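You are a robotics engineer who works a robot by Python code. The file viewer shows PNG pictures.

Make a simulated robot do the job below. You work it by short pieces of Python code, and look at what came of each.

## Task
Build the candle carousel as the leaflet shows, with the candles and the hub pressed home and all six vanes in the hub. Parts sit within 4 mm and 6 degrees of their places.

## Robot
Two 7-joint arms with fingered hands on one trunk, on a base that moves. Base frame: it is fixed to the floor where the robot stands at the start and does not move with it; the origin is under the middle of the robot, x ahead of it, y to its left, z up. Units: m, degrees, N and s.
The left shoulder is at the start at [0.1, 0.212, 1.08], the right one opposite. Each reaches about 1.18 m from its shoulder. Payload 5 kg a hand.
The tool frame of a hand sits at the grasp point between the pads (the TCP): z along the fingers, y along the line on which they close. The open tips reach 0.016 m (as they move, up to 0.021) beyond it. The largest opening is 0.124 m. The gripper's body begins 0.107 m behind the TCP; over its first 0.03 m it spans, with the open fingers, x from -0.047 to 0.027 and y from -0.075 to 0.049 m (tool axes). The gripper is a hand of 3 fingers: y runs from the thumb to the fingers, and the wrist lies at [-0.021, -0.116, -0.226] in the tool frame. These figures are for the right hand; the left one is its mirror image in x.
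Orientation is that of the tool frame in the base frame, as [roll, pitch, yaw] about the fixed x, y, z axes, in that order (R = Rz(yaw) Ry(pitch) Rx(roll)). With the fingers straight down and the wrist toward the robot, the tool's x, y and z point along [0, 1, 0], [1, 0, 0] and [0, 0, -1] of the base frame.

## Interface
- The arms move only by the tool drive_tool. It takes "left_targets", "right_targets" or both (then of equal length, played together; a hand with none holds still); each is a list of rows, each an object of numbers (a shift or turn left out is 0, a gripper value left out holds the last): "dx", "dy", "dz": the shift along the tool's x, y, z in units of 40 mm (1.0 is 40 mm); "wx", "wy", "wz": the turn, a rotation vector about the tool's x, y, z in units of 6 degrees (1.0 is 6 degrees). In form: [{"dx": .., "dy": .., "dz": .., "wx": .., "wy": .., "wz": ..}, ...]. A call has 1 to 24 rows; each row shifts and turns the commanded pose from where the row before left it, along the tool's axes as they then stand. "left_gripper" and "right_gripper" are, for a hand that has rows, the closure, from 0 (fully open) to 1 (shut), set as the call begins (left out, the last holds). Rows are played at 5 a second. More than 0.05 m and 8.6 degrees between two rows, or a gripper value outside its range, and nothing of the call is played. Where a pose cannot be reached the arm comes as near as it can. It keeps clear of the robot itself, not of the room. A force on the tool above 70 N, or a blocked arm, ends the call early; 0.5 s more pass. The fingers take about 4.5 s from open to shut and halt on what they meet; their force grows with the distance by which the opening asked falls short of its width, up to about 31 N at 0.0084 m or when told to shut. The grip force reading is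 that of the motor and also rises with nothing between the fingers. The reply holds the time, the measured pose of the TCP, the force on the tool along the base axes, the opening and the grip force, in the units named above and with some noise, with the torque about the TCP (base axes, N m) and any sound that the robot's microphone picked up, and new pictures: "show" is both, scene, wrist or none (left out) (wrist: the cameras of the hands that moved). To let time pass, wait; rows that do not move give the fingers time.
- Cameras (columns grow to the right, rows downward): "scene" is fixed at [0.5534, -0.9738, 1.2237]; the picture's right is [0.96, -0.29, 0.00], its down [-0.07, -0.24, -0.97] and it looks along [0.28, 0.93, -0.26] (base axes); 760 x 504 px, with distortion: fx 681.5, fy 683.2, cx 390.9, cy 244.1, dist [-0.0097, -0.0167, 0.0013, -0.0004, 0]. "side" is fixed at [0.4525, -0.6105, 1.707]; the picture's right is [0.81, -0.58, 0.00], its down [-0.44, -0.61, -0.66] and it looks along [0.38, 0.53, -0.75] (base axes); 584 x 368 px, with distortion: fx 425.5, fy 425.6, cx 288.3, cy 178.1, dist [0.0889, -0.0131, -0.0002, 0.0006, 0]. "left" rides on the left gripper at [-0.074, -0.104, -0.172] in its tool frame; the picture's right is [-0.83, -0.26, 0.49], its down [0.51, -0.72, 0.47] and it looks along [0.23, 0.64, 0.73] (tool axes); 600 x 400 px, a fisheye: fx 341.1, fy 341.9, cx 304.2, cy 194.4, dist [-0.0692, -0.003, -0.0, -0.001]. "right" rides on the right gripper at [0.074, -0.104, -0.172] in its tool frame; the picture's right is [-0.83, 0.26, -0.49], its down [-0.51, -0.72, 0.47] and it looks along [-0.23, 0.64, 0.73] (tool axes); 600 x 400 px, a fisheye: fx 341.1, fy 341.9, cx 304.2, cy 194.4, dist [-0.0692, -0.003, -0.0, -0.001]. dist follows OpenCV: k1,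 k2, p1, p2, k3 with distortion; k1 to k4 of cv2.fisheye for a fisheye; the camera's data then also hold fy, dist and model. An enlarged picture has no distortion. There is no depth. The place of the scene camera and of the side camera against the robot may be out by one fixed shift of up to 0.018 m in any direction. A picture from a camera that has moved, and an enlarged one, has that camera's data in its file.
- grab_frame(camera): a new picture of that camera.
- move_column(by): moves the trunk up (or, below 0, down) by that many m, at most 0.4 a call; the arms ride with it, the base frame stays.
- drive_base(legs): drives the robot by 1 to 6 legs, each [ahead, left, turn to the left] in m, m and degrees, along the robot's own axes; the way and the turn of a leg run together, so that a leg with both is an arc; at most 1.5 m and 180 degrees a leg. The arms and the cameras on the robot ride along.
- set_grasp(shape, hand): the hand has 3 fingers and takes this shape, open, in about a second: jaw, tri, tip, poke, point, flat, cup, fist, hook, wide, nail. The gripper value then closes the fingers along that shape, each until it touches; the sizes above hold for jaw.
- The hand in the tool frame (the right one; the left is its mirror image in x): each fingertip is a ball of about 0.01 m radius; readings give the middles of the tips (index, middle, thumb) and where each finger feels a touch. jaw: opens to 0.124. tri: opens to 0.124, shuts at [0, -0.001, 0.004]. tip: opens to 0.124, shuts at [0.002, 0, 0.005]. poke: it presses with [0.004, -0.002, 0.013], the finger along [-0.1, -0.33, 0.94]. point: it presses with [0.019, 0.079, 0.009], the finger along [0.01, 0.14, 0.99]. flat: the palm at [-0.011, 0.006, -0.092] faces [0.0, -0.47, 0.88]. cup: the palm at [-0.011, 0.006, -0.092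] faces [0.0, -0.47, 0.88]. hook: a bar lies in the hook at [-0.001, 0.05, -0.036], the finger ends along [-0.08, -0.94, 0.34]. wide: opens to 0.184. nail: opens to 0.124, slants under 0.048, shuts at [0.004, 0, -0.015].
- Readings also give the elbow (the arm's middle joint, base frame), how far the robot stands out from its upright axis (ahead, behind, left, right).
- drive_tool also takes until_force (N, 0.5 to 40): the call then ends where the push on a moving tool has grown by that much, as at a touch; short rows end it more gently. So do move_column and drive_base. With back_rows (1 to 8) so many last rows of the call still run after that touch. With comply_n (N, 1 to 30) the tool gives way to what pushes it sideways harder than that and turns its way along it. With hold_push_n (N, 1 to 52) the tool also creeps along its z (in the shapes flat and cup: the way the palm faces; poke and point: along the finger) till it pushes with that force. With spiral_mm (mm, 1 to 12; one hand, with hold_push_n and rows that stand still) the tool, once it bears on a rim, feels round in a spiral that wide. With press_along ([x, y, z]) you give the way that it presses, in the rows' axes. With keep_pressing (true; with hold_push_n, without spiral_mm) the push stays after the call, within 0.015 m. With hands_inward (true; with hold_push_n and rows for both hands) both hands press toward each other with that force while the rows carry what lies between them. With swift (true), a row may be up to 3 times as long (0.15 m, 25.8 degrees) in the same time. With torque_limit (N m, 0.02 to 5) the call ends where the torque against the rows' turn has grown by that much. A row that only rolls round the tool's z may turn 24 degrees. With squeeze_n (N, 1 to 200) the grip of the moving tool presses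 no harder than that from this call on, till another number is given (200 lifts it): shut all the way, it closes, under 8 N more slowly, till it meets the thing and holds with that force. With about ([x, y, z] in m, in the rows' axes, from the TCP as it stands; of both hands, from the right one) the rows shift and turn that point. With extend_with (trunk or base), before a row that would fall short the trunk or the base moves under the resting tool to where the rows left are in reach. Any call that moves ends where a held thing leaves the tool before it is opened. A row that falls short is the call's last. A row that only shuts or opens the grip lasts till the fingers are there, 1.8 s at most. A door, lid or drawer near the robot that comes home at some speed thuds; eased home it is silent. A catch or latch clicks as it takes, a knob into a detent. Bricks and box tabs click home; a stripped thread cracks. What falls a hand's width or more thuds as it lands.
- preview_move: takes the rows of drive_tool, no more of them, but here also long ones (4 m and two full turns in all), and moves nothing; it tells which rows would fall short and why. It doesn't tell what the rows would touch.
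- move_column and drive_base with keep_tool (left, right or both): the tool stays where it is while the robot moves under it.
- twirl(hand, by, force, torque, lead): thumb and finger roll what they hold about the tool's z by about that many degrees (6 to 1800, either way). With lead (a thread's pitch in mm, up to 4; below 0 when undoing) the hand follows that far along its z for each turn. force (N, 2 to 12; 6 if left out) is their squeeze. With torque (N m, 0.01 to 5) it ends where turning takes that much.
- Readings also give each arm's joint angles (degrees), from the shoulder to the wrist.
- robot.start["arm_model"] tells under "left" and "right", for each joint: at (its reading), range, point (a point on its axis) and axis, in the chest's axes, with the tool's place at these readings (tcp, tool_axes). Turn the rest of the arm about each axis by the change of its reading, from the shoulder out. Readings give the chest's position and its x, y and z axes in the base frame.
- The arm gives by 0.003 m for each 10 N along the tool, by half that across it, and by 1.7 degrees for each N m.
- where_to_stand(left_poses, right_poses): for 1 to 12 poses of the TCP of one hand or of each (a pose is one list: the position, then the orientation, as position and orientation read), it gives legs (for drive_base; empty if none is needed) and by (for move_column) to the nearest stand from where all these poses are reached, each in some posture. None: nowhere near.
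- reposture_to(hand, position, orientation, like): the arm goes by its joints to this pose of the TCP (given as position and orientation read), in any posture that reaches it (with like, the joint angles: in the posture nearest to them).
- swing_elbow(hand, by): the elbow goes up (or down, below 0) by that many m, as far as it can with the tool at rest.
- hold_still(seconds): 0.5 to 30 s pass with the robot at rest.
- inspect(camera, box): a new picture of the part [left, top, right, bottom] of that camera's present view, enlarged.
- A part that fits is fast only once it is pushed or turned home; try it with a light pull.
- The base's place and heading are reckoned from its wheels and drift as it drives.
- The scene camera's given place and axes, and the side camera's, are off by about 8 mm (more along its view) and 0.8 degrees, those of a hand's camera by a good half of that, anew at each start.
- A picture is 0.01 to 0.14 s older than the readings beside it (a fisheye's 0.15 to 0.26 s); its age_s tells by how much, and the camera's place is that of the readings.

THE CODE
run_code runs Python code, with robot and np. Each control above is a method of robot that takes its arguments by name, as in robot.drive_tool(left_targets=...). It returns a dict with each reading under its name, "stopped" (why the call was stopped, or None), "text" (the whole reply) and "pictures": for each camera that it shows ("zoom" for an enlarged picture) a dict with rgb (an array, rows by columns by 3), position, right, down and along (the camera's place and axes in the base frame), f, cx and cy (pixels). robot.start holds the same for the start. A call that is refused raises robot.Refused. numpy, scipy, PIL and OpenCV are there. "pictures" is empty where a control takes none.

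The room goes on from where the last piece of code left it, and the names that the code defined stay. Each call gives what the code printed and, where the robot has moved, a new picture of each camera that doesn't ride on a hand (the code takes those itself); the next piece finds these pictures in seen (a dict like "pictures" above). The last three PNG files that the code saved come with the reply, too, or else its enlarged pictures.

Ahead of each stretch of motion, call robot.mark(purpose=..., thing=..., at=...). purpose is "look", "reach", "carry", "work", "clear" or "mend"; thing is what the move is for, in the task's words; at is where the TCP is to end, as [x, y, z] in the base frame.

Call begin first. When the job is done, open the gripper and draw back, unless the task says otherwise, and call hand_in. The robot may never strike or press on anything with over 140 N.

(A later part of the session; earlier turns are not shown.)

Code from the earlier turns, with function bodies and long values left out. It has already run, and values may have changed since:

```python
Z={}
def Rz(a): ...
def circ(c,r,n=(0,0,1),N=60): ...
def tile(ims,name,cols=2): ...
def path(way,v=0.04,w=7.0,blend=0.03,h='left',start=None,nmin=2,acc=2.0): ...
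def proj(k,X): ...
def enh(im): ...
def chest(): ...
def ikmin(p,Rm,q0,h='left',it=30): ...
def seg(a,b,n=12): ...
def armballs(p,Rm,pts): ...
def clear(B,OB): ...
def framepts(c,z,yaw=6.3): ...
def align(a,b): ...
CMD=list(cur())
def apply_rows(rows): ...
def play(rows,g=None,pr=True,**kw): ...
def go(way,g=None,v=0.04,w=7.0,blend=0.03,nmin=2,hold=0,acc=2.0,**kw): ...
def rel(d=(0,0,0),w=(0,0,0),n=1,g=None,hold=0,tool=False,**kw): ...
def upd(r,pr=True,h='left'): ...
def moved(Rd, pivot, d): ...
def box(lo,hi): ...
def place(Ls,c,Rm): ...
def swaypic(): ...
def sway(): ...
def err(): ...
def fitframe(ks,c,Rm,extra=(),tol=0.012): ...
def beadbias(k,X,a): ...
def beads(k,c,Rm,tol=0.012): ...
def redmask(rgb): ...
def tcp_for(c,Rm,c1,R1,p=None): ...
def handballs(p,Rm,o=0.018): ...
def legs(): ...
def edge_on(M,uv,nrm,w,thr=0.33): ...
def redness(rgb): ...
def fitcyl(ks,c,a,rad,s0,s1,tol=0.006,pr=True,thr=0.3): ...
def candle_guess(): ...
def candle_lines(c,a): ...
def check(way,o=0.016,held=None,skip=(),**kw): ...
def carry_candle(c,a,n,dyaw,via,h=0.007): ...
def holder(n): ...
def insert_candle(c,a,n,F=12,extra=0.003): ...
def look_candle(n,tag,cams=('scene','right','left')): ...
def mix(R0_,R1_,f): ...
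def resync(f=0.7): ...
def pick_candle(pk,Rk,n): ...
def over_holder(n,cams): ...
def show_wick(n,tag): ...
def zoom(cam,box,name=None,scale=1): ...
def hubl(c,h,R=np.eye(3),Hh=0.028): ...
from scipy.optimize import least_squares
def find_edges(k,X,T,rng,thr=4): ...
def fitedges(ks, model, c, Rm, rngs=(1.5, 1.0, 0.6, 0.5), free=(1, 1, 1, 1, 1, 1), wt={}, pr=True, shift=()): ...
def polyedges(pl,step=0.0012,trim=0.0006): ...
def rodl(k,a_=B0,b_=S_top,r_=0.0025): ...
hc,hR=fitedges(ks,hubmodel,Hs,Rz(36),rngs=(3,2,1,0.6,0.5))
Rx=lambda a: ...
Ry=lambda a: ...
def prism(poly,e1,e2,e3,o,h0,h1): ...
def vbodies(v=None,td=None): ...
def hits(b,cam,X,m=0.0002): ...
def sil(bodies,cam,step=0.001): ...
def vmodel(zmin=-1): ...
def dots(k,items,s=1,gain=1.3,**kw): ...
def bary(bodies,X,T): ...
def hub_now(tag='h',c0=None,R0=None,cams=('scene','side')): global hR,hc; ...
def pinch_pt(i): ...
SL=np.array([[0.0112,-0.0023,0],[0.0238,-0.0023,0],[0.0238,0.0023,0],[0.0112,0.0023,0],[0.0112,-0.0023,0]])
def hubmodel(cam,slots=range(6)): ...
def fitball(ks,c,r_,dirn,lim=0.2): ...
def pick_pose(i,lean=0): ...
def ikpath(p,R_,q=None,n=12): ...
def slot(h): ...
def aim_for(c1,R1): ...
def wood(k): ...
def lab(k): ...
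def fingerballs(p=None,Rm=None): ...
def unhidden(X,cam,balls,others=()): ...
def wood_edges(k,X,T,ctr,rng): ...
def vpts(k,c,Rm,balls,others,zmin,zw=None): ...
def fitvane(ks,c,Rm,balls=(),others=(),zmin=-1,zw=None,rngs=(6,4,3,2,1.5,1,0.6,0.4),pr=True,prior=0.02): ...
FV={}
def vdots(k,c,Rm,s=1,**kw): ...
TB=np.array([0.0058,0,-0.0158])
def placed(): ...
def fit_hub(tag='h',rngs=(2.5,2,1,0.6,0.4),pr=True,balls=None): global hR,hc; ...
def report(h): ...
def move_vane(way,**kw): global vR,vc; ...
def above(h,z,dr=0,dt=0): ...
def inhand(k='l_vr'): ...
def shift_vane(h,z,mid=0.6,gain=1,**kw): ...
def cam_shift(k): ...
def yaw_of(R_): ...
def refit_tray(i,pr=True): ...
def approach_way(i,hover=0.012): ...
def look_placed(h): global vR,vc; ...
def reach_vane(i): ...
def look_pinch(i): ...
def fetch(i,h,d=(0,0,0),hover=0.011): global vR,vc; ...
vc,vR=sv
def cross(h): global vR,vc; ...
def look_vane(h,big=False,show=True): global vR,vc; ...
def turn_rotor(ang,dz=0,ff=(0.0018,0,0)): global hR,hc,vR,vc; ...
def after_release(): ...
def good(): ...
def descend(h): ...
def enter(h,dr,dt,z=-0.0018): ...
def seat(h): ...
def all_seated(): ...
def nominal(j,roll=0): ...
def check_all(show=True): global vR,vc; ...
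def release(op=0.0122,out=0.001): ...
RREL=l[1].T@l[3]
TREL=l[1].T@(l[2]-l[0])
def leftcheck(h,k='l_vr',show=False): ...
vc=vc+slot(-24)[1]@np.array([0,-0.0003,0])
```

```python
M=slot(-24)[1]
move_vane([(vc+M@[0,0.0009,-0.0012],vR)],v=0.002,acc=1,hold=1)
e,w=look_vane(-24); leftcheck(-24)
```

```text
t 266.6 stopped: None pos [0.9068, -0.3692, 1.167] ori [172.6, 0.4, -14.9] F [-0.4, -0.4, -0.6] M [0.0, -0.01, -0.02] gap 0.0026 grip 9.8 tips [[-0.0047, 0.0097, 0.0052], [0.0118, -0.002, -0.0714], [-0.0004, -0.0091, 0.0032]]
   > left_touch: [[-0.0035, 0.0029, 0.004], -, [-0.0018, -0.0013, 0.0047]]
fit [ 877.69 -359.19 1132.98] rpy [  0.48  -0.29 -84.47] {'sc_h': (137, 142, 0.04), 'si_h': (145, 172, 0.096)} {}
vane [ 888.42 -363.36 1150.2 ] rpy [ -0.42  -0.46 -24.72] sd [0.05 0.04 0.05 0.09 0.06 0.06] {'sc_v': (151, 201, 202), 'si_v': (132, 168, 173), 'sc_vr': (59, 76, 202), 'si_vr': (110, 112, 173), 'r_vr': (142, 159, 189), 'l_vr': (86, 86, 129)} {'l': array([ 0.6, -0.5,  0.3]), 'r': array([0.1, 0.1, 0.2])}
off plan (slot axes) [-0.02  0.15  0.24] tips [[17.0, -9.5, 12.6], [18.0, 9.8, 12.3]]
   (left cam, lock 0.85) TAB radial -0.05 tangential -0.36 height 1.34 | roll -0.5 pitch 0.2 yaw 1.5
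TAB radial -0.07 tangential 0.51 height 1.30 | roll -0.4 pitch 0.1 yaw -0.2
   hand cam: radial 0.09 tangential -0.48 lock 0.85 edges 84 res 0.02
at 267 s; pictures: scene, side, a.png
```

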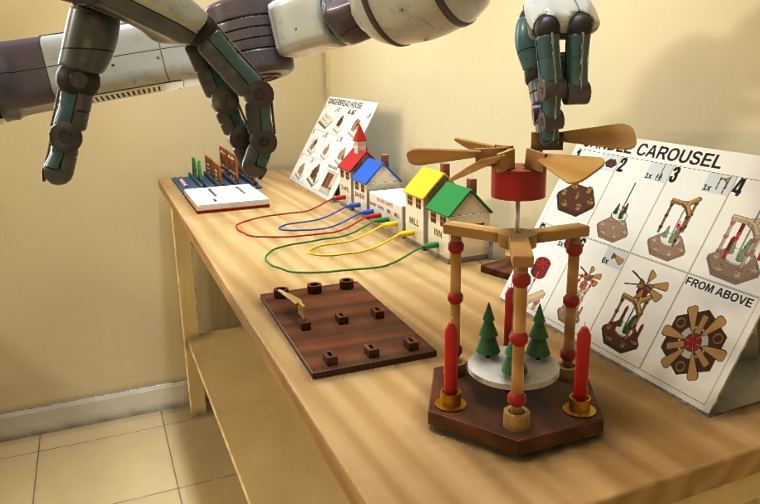

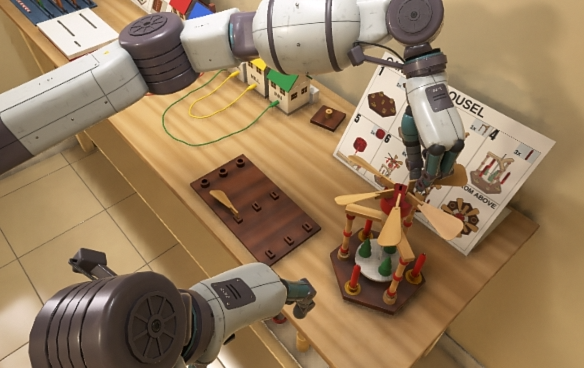

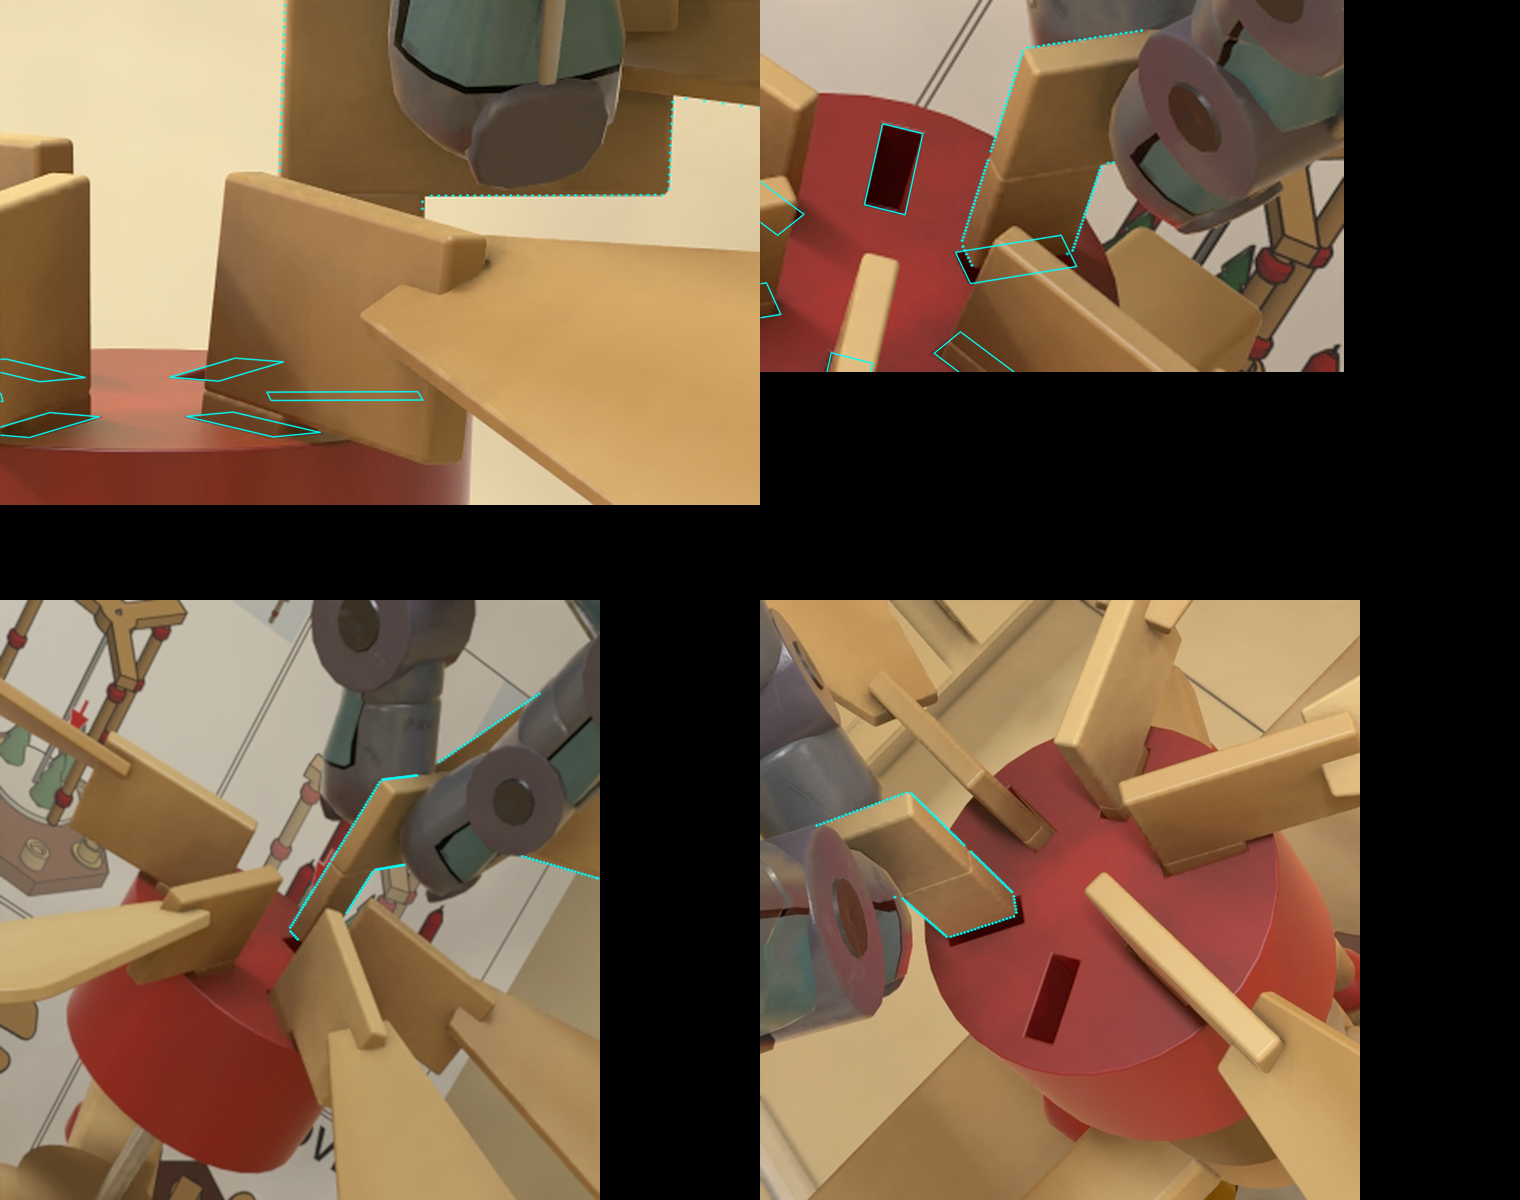

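```python
e,w=enter(-24,0,0,z=-0.002); leftcheck(-24)
if e[2]<-0.0009 and np.abs(w).max()<3:
    shift_vane(-24,-0.0146,gain=0,v=0.003); e,w=look_vane(-24)
```

```text
t 267.6 stopped: None pos [0.9055, -0.3696, 1.163] ori [172.6, 0.4, -14.9] F [0.5, -0.1, 0.6] M [0.03, 0.01, 0.03] gap 0.0026 grip 10.0 tips [[-0.0047, 0.0097, 0.0052], [0.0118, -0.002, -0.0714], [-0.0004, -0.0091, 0.0032]]
   > left_touch: [[-0.0022, 0.0033, 0.0036], -, [-0.002, -0.0007, 0.0042]]
fit [ 877.67 -359.11 1132.99] rpy [  0.48  -0.3  -84.43] {'sc_h': (136, 141, 0.032), 'si_h': (142, 170, 0.102)} {}
vane [ 888.25 -363.3  1146.84] rpy [ -0.45  -0.35 -24.68] sd [0.06 0.05 0.07 0.11 0.08 0.07] {'sc_v': (117, 162, 163), 'si_v': (120, 151, 162), 'sc_vr': (29, 38, 163), 'si_vr': (95, 98, 162), 'r_vr': (135, 145, 168), 'l_vr': (62, 63, 94)} {'l': array([0.9, 0.1, 0. ]), 'r': array([0.2, 0.3, 0.5])}
off plan (slot axes) [-0.25 -0.02 -0.08] tips [[17.0, -8.9, 12.3], [18.0, 10.5, 12.0]]
   (left cam, lock 0.85) TAB radial -0.15 tangential 0.18 height -2.21 | roll -0.5 pitch 0.3 yaw 1.3
TAB radial -0.26 tangential 0.42 height -2.09 | roll -0.4 pitch 0.2 yaw -0.2
   hand cam: radial 0.28 tangential -0.47 lock 0.85 edges 60 res 0.05
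t 269.1 stopped: None pos [0.9058, -0.3699, 1.1501] ori [172.6, 0.4, -14.9] F [0.7, 0.3, 0.7] M [-0.01, 0.03, -0.01] gap 0.0026 grip 10.3 tips [[-0.0047, 0.0097, 0.0052], [0.0118, -0.002, -0.0714], [-0.0004, -0.0091, 0.0032]]
   > left_touch: [[-0.0028, 0.0023, 0.0042], -, [-0.0021, -0.001, 0.0037]]
fit [ 877.46 -358.96 1132.98] rpy [  0.5   -0.33 -84.32] {'sc_h': (137, 141, 0.044), 'si_h': (131, 164, 0.087)} {}
vane [ 888.07 -363.49 1134.53] rpy [ -0.45  -0.26 -24.68] sd [0.1  0.08 0.08 0.2  0.11 0.08] {'sc_v': (64, 100, 101), 'si_v': (66, 117, 120), 'si_vr': (50, 55, 120), 'r_vr': (79, 95, 116), 'l_vr': (44, 45, 51)} {'l': array([ 1.1,  0.7, -0.5]), 'r': array([0.3, 0.3, 0.7])}
off plan (slot axes) [-0.22 -0.24  0.21] tips [[16.8, -8.1, 12.1], [17.8, 11.3, 11.8]]
   (left cam, lock 0.83) TAB radial 0.03 tangential -0.54 height -14.34 | roll 0.2 pitch 0.7 yaw 2.3
TAB radial -0.24 tangential 0.09 height -14.40 | roll -0.4 pitch 0.3 yaw -0.4
at 269 s; pictures: scene, side, a.png
```

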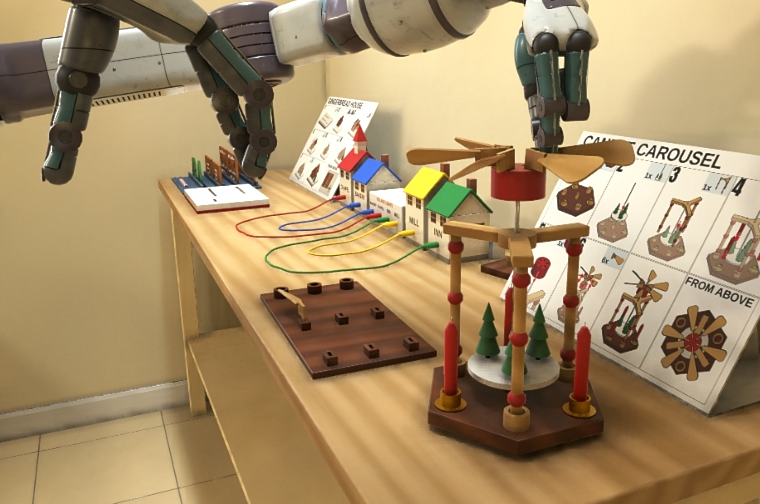

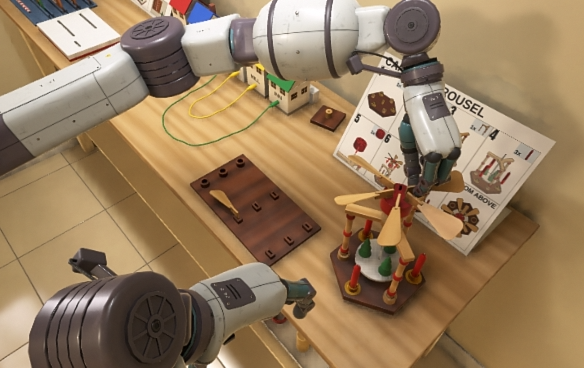

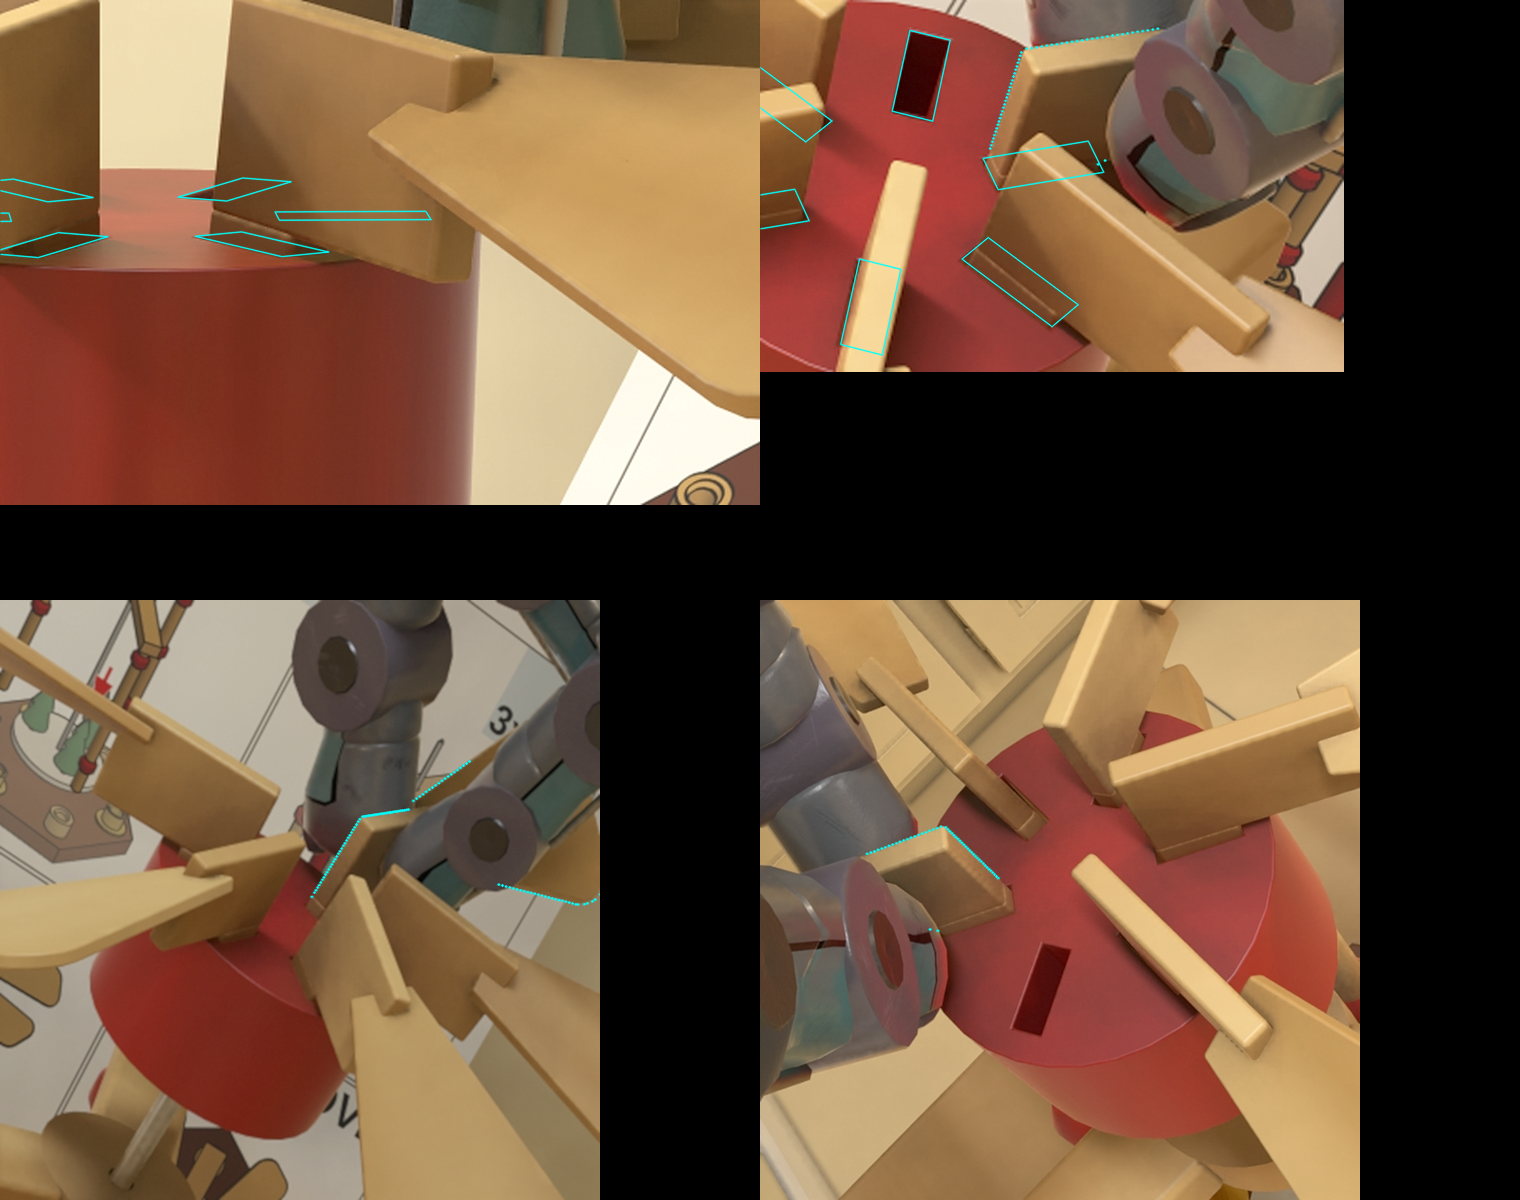

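```python
release(out=0.0005); after_release(); assert all_seated()
refit_tray(1); PIN=np.array([0.0172,-0.0028,0.0108])
way=approach_way(1,0)[1:]; rows=path(way,start=tuple(CMD),v=0.06,w=12); t=robot.preview_move(left_targets=rows)['text']; print(t); assert 'every row is in reach' in t
tile(reach_vane(1),'a.png')
```

```text
t 270.4 stopped: None pos [0.9087, -0.3693, 1.1506] ori [172.6, 0.4, -14.9] F [0.1, -0.6, -0.4] M [0.0, 0.03, 0.01] gap 0.0103 grip 0.0 tips [[-0.0032, 0.0158, 0.0051], [0.0114, -0.0027, -0.0675], [0.0002, -0.0157, 0.0039]]
t 271.7 stopped: None pos [0.9073, -0.3695, 1.1968] ori [172.5, 0.4, -14.9] F [0.8, 0.3, -0.1] M [-0.01, -0.01, -0.01] gap 0.0127 grip 0.1 tips [[-0.0033, 0.0161, 0.0048], [0.0134, -0.0031, -0.0566], [-0.0001, -0.0162, 0.0027]]
fit [ 877.74 -359.33 1132.98] rpy [  0.48  -0.25 -84.46] {'sc_h': (137, 141, 0.025), 'si_h': (142, 167, 0.084)} {}
0 heading -84.9 inl 315 TAB radial -0.52 tangential -0.33 height -13.97 | roll -2.9 pitch 3.0 yaw -0.4
1 heading -144.7 inl 351 TAB radial -0.81 tangential -0.23 height -14.10 | roll 0.0 pitch 3.0 yaw -0.3
2 heading 155.2 inl 235 TAB radial -0.41 tangential -0.52 height -14.06 | roll -0.6 pitch 2.9 yaw -0.3
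3 heading 95.1 inl 320 TAB radial -0.28 tangential -0.00 height -13.79 | roll -0.5 pitch 3.2 yaw -0.4
4 heading -24.2 inl 261 TAB radial -0.69 tangential -0.13 height -13.94 | roll -1.7 pitch 3.2 yaw 0.3
fit [698.92 -75.74 885.92] rpy [ 0.41  5.05 94.38] {'sc_tv': (188, 212, 0.099), 'si_tv': (233, 236, 0.033), 'sc_tvr': (159, 163, 0.105), 'si_tvr': (152, 155, 0.037)} {}
  moved [-0.6116 -0.0834  0.0649]
every row is in reach
left fingertips at the last pose, as now bent (base frame): [[0.715, -0.057, 0.899], [0.687, -0.04, 0.958], [0.683, -0.061, 0.899]]
clear {'frame': (114, 'thumb'), 'rod': (67, 'fing'), 'leaflet': (280, 'thumb'), 'candles': (204, 'thumb'), 'rhand': (196, 'cam'), 'rotor': (20, 'thumb')} joint margin 5 elbow end [0.52 0.39 1.23]
t 277.5 stopped: None pos [0.7013, -0.0569, 0.9032] ori [176.6, 6.0, 102.1] F [0.6, 1.3, 0.0] M [0.0, -0.01, 0.0] gap 0.0162 grip 0.0 tips [[-0.0023, 0.0171, 0.0051], [0.0134, -0.0031, -0.0566], [0.0001, -0.0185, 0.0041]]
cam-tcp [ 0.701  -0.0553  0.9041] off aim mm [ 0.1 -0.3  4.6] deg [ 0.13  0.11 -0.18] | reading off aim [ 0.4 -1.9  3.7] | idle hand seen [0.2  0.05] [0.532, -0.4207, 1.1664]
index [ 18.5 -21.8  14.6] 9.8 0.15 thumb [16.  15.5 13.6] 11.2 0.18 | by aim [[19.2, -21.1, 11.7], [16.7, 14.5, 9.8]] | by reading [[18.5, -21.1, 16.2], [16.1, 14.5, 14.4]]
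at 277 s; pictures: scene, side, b.png, a.png
```

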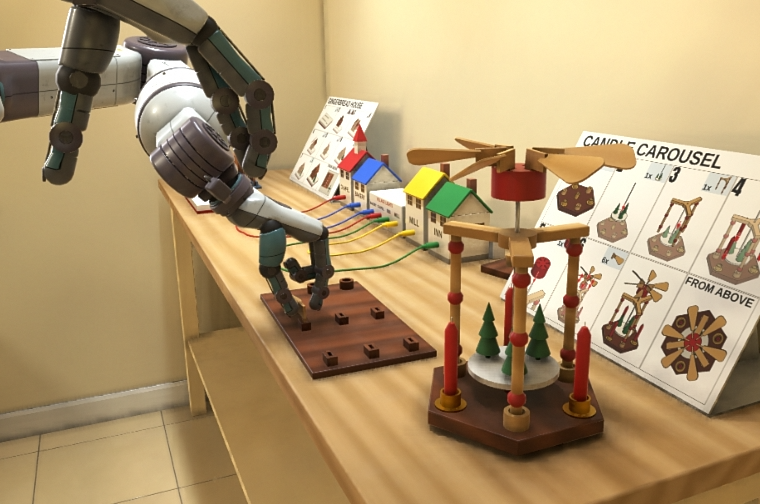

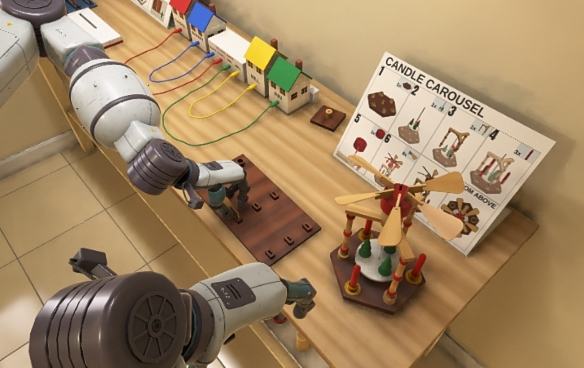

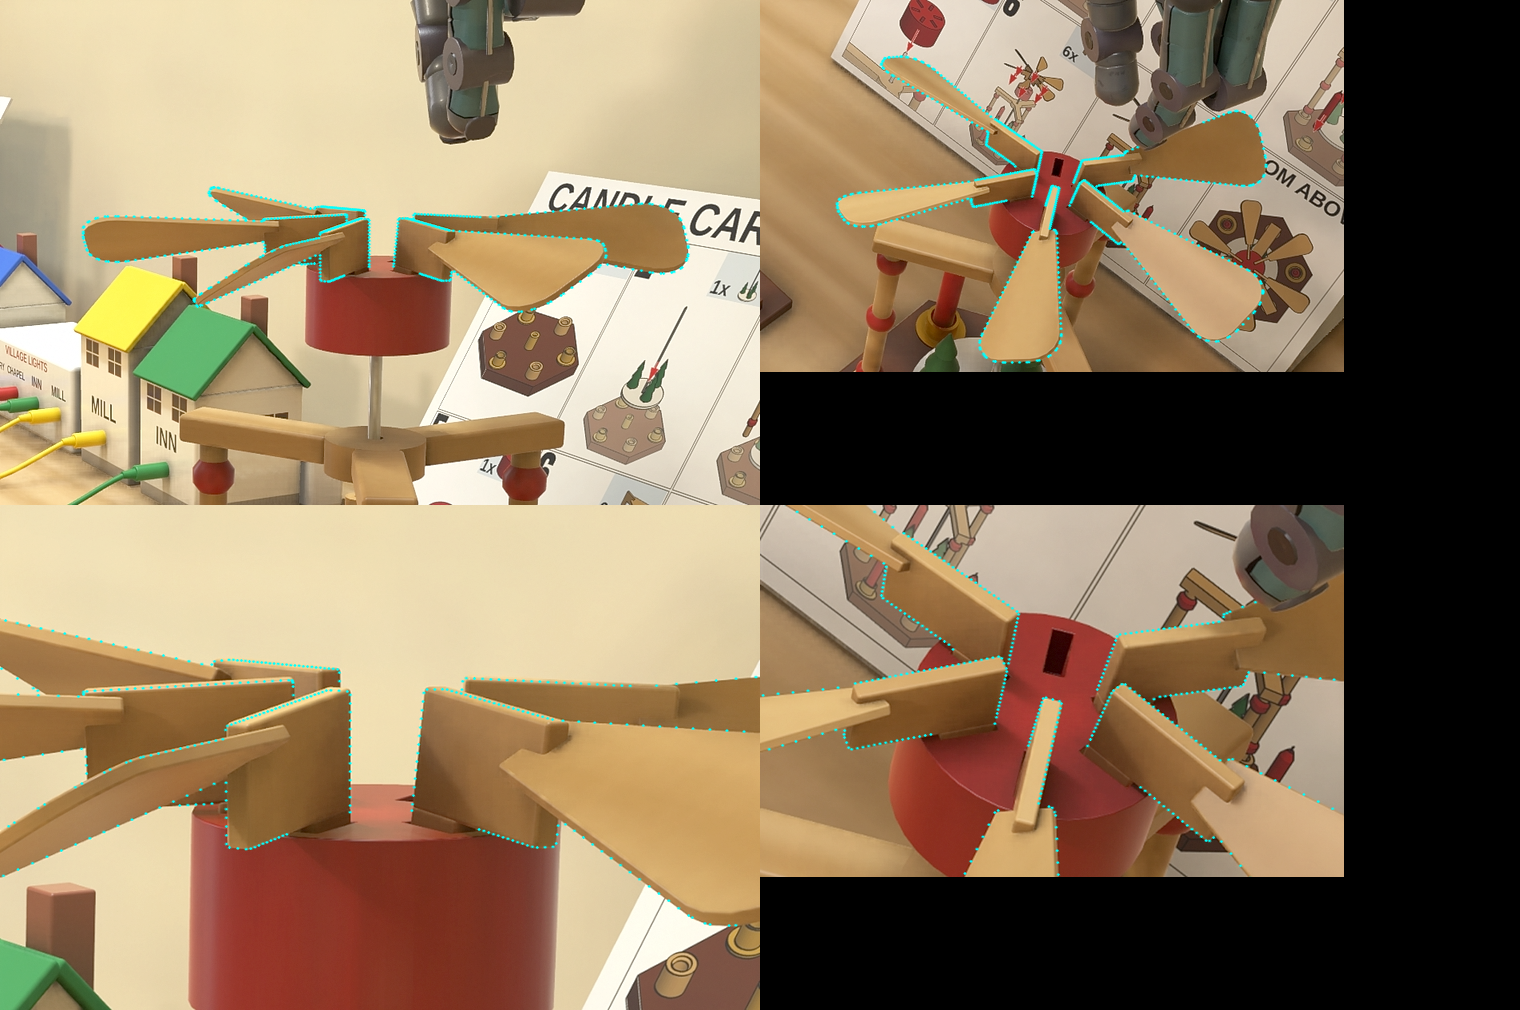

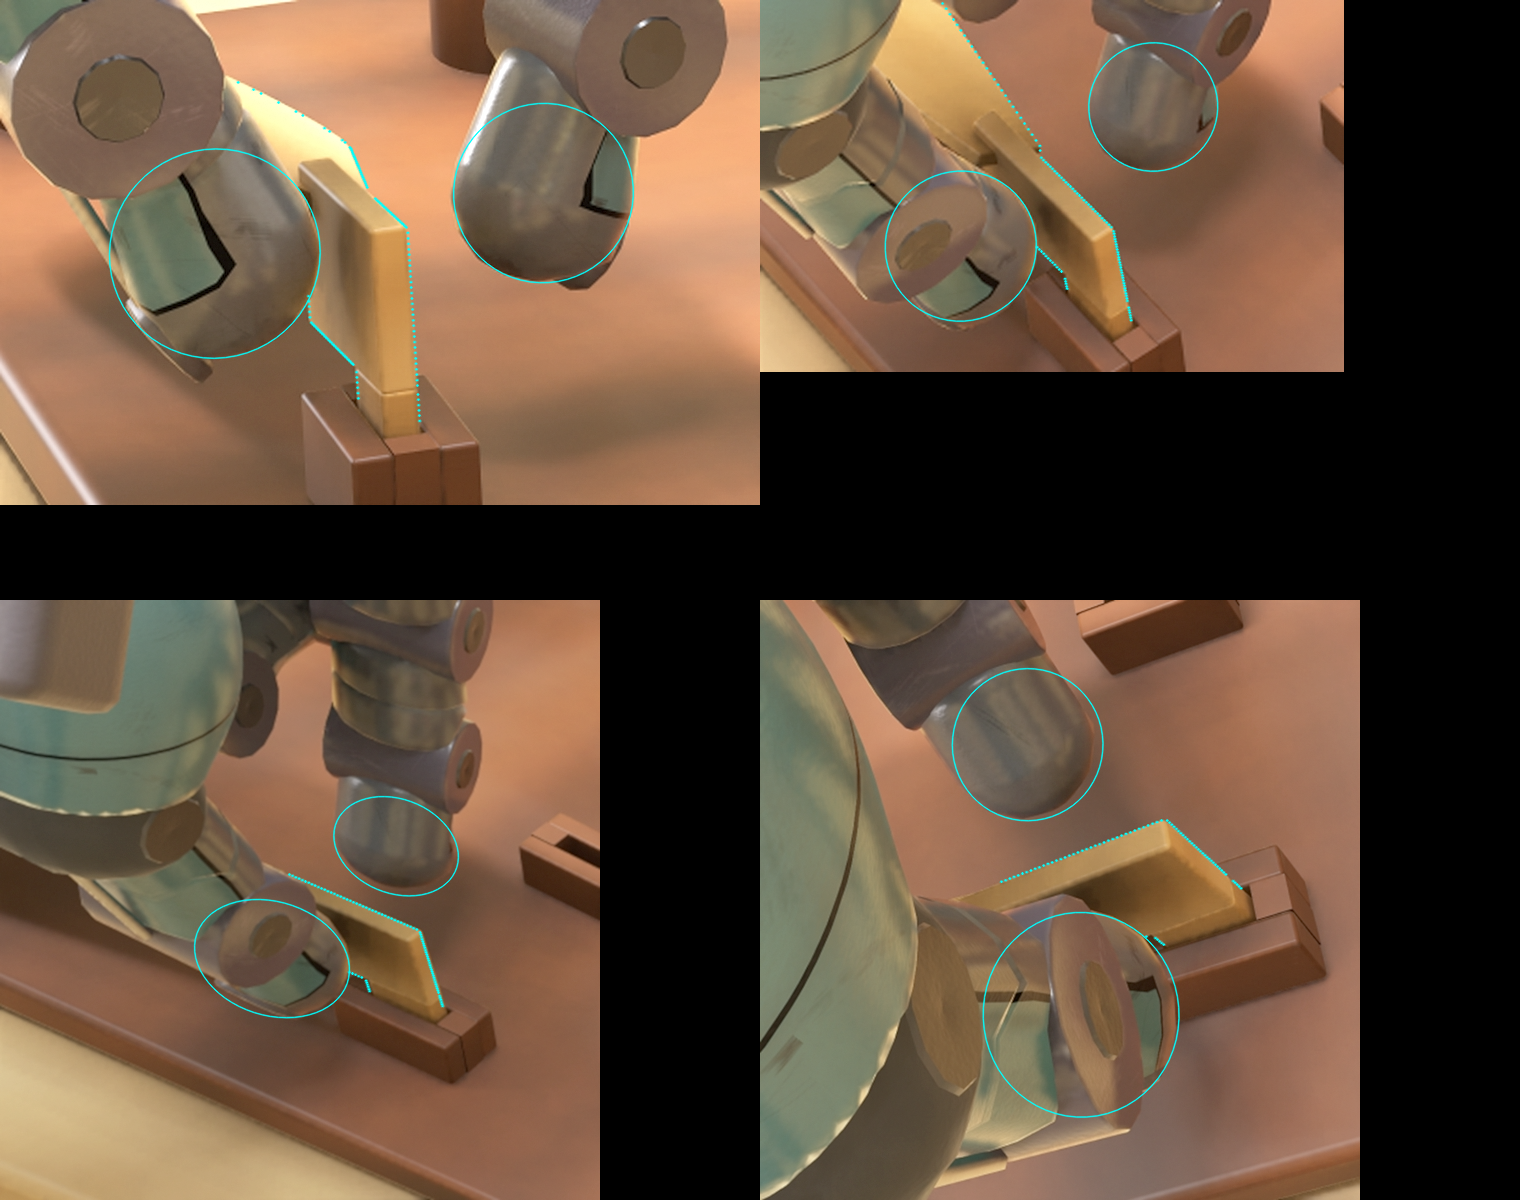

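```python
TREL=TREL+RREL@np.array([0.0005,-0.0015,0.002])
e,w=fetch(1,36,d=(-0.0034,-0.0002,-0.0007),hover=0.02)
```

```text
t 278.3 stopped: None pos [0.6966, -0.0572, 0.902] ori [176.6, 6.0, 102.1] F [0.3, 0.3, 0.3] M [-0.02, -0.02, 0.03] gap 0.0011 grip 1.6 tips [[-0.0029, 0.0114, 0.0064], [0.0134, -0.0031, -0.0566], [0.0003, -0.0105, 0.0035]]
   > left_touch: [[-0.002, 0.0022, 0.0044], -, [-0.0014, -0.0021, 0.0042]]
t 279.0 stopped: None pos [0.6965, -0.0573, 0.9021] ori [176.6, 6.0, 102.1] F [-0.3, 0.5, -0.4] M [0.0, 0.0, -0.01] gap 0.0014 grip 10.3 tips [[-0.0037, 0.0087, 0.0048], [0.0127, -0.005, -0.0638], [-0.0004, -0.0099, 0.0032]]
   > left_mean force: [-0.02, -0.21, 0.45]
   > left_touch: [[-0.0022, 0.0021, 0.0058], -, [-0.0013, -0.001, 0.0039]]
clear {'frame': (131, 'held'), 'rod': (81, 'held'), 'leaflet': (247, 'held'), 'candles': (225, 'held'), 'rhand': (174, 'cam'), 'hub': (62, 'held'), 'rotor': (40, 'held')} joint margin 4 elbow end [0.63 0.17 1.34]
24
t 284.2 stopped: None pos [0.9015, -0.3412, 1.1873] ori [173.9, 0.9, 45.0] F [0.7, 0.2, -0.1] M [0.0, -0.01, 0.0] gap 0.001 grip 10.2 tips [[-0.0037, 0.0087, 0.0048], [0.0127, -0.0022, -0.0707], [-0.0004, -0.0099, 0.0032]]
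   > left_touch: [[-0.0018, 0.002, 0.0053], -, [-0.0005, -0.0017, 0.0045]]
fit [ 877.71 -359.34 1133.  ] rpy [  0.51  -0.23 -84.6 ] {'sc_h': (140, 142, 0.024), 'si_h': (144, 168, 0.099)} {}
vane [ 886.91 -352.34 1170.54] rpy [-2.06 -0.51 34.94] sd [0.05 0.06 0.04 0.08 0.06 0.07] {'sc_v': (177, 200, 219), 'si_v': (70, 111, 158), 'sc_vr': (119, 135, 219), 'si_vr': (48, 82, 158), 'r_vr': (102, 127, 180), 'l_vr': (95, 107, 124)} {'l': array([1.3, 1. , 0.5]), 'r': array([0.2, 0.3, 0.2])}
off plan (slot axes) [ 0.07 -0.45  1.73] tips [[16.9, -8.6, 12.6], [16.9, 10.4, 12.9]]
   (left cam, lock 0.88) TAB radial 0.09 tangential -0.45 height 21.71 | roll -1.8 pitch -0.2 yaw -0.4
TAB radial 0.11 tangential -0.41 height 21.70 | roll -1.6 pitch -0.2 yaw -0.5
at 284 s; pictures: scene, side, a.png
```

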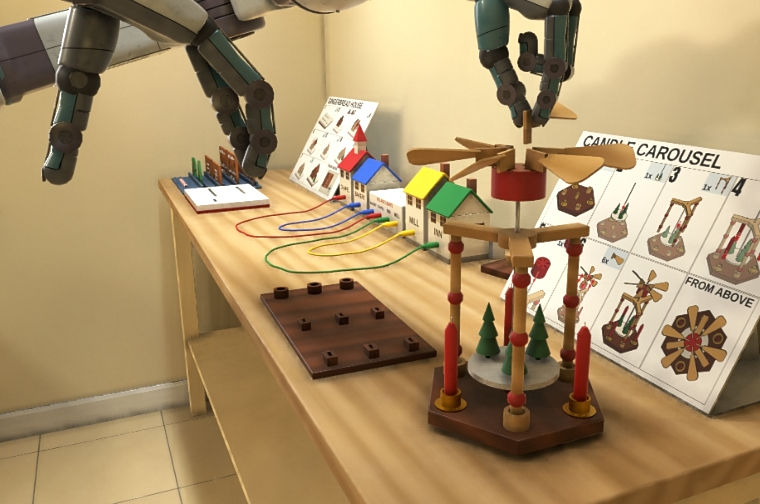

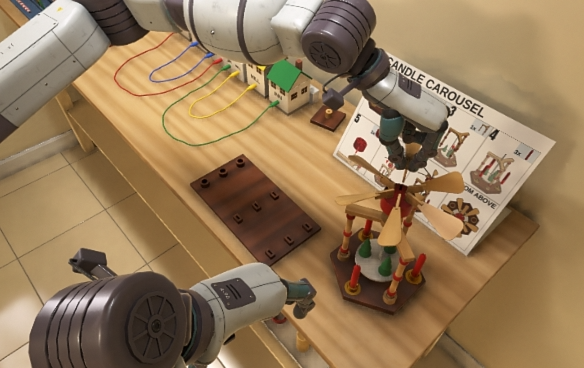

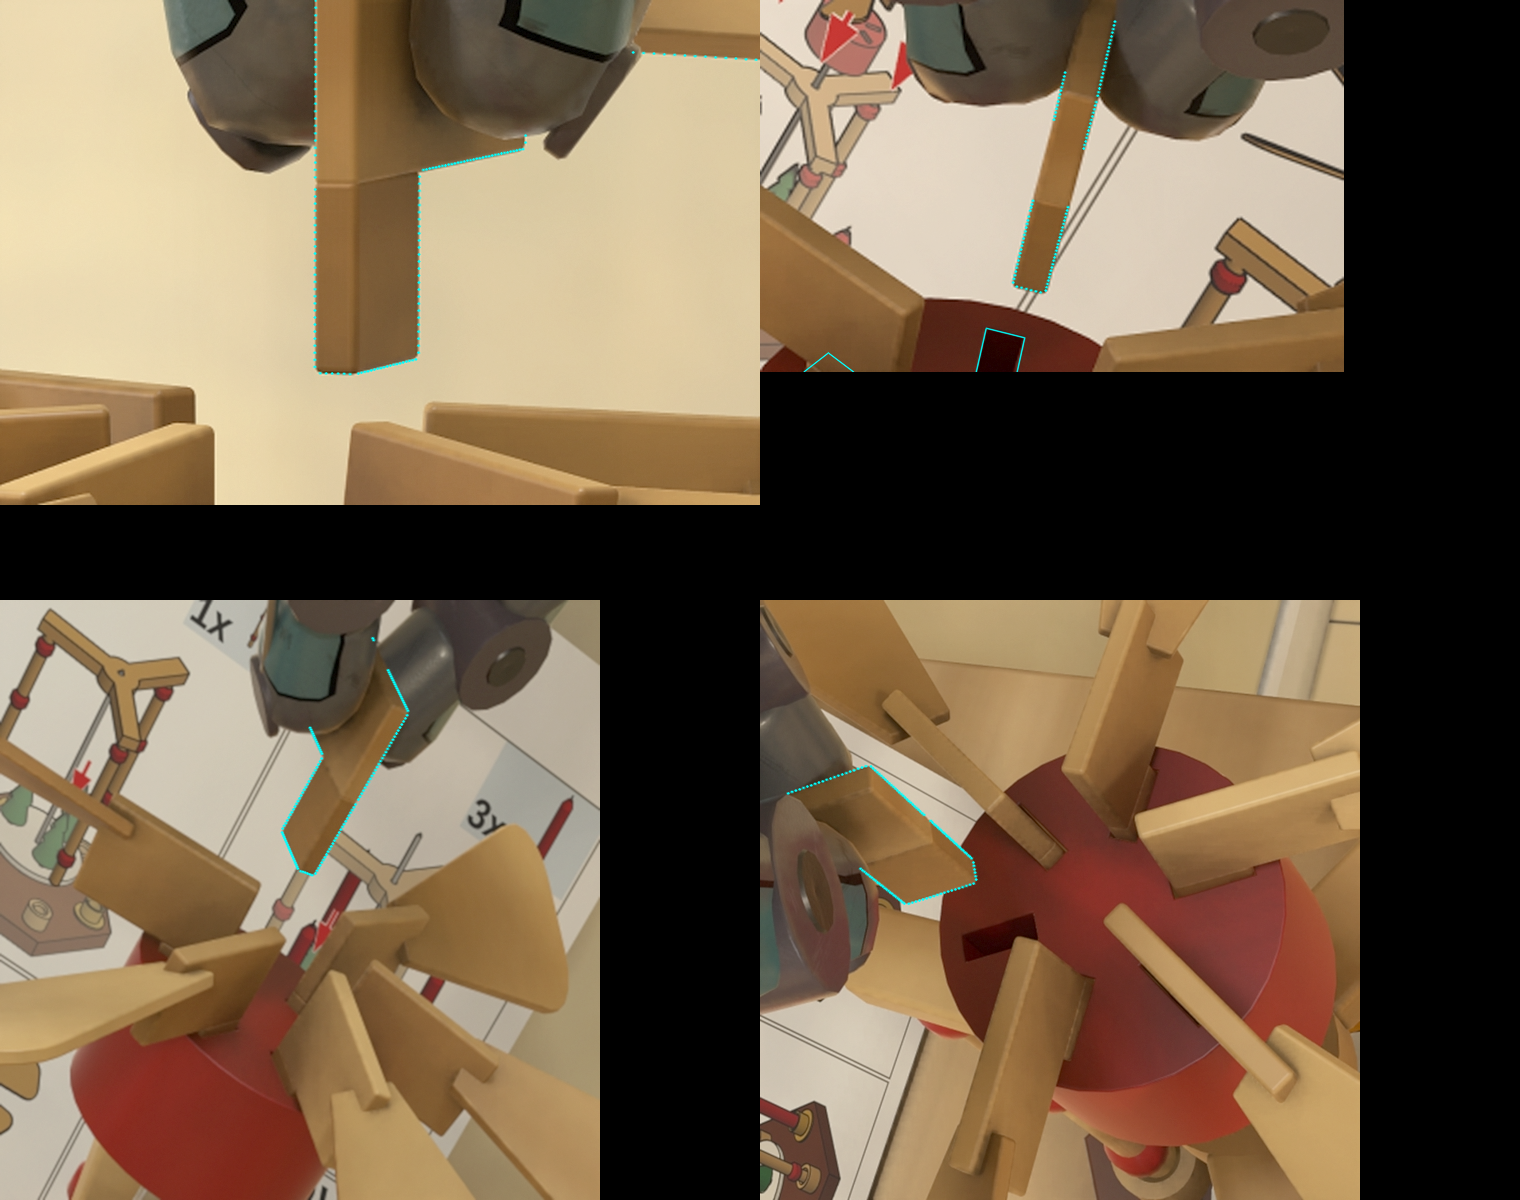

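```python
M_=slot(36)[1]; Rt=mix(vR,M_,0.85); tb=lambda z:above(36,z)[0]+M_@TB-Rt@TB
move_vane([(tb(0.014),Rt),(tb(0.0042),Rt)],v=0.004,w=1.5,blend=0,acc=1.5,hold=1)
e,w=look_vane(36); leftcheck(36)
```

```text
t 285.7 stopped: None pos [0.9004, -0.3415, 1.1681] ori [175.2, 0.9, 45.4] F [0.0, -0.2, 0.4] M [-0.01, 0.04, 0.02] gap 0.0011 grip 9.6 tips [[-0.0037, 0.0087, 0.0048], [0.0127, -0.0022, -0.0707], [-0.0004, -0.0099, 0.0032]]
   > left_touch: [[-0.0019, 0.0016, 0.0054], -, [-0.0015, -0.0017, 0.0043]]
fit [ 877.87 -359.22 1132.98] rpy [  0.35  -0.16 -86.48] {'sc_h': (135, 142, 0.027), 'si_h': (123, 156, 0.104)} {}
vane [ 886.74 -352.99 1151.95] rpy [-0.61 -0.4  35.63] sd [0.06 0.06 0.05 0.1  0.07 0.06] {'sc_v': (125, 155, 177), 'si_v': (72, 143, 184), 'sc_vr': (88, 89, 177), 'si_vr': (67, 102, 184), 'r_vr': (55, 68, 122), 'l_vr': (90, 95, 115)} {'l': array([0.3, 0.4, 0.1]), 'r': array([0.2, 0.2, 0.4])}
off plan (slot axes) [-0.53 -0.23 -1.11] tips [[15.7, -8.1, 12.6], [15.8, 10.8, 12.8]]
   (left cam, lock 0.71) TAB radial -0.76 tangential 0.21 height 3.14 | roll -0.7 pitch -0.2 yaw 2.1
TAB radial -0.74 tangential 0.33 height 3.15 | roll -0.3 pitch -0.2 yaw 2.1
   hand cam: radial -0.35 tangential -0.21 lock 0.71 edges 94 res 0.05
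at 286 s; pictures: scene, side, a.png
```

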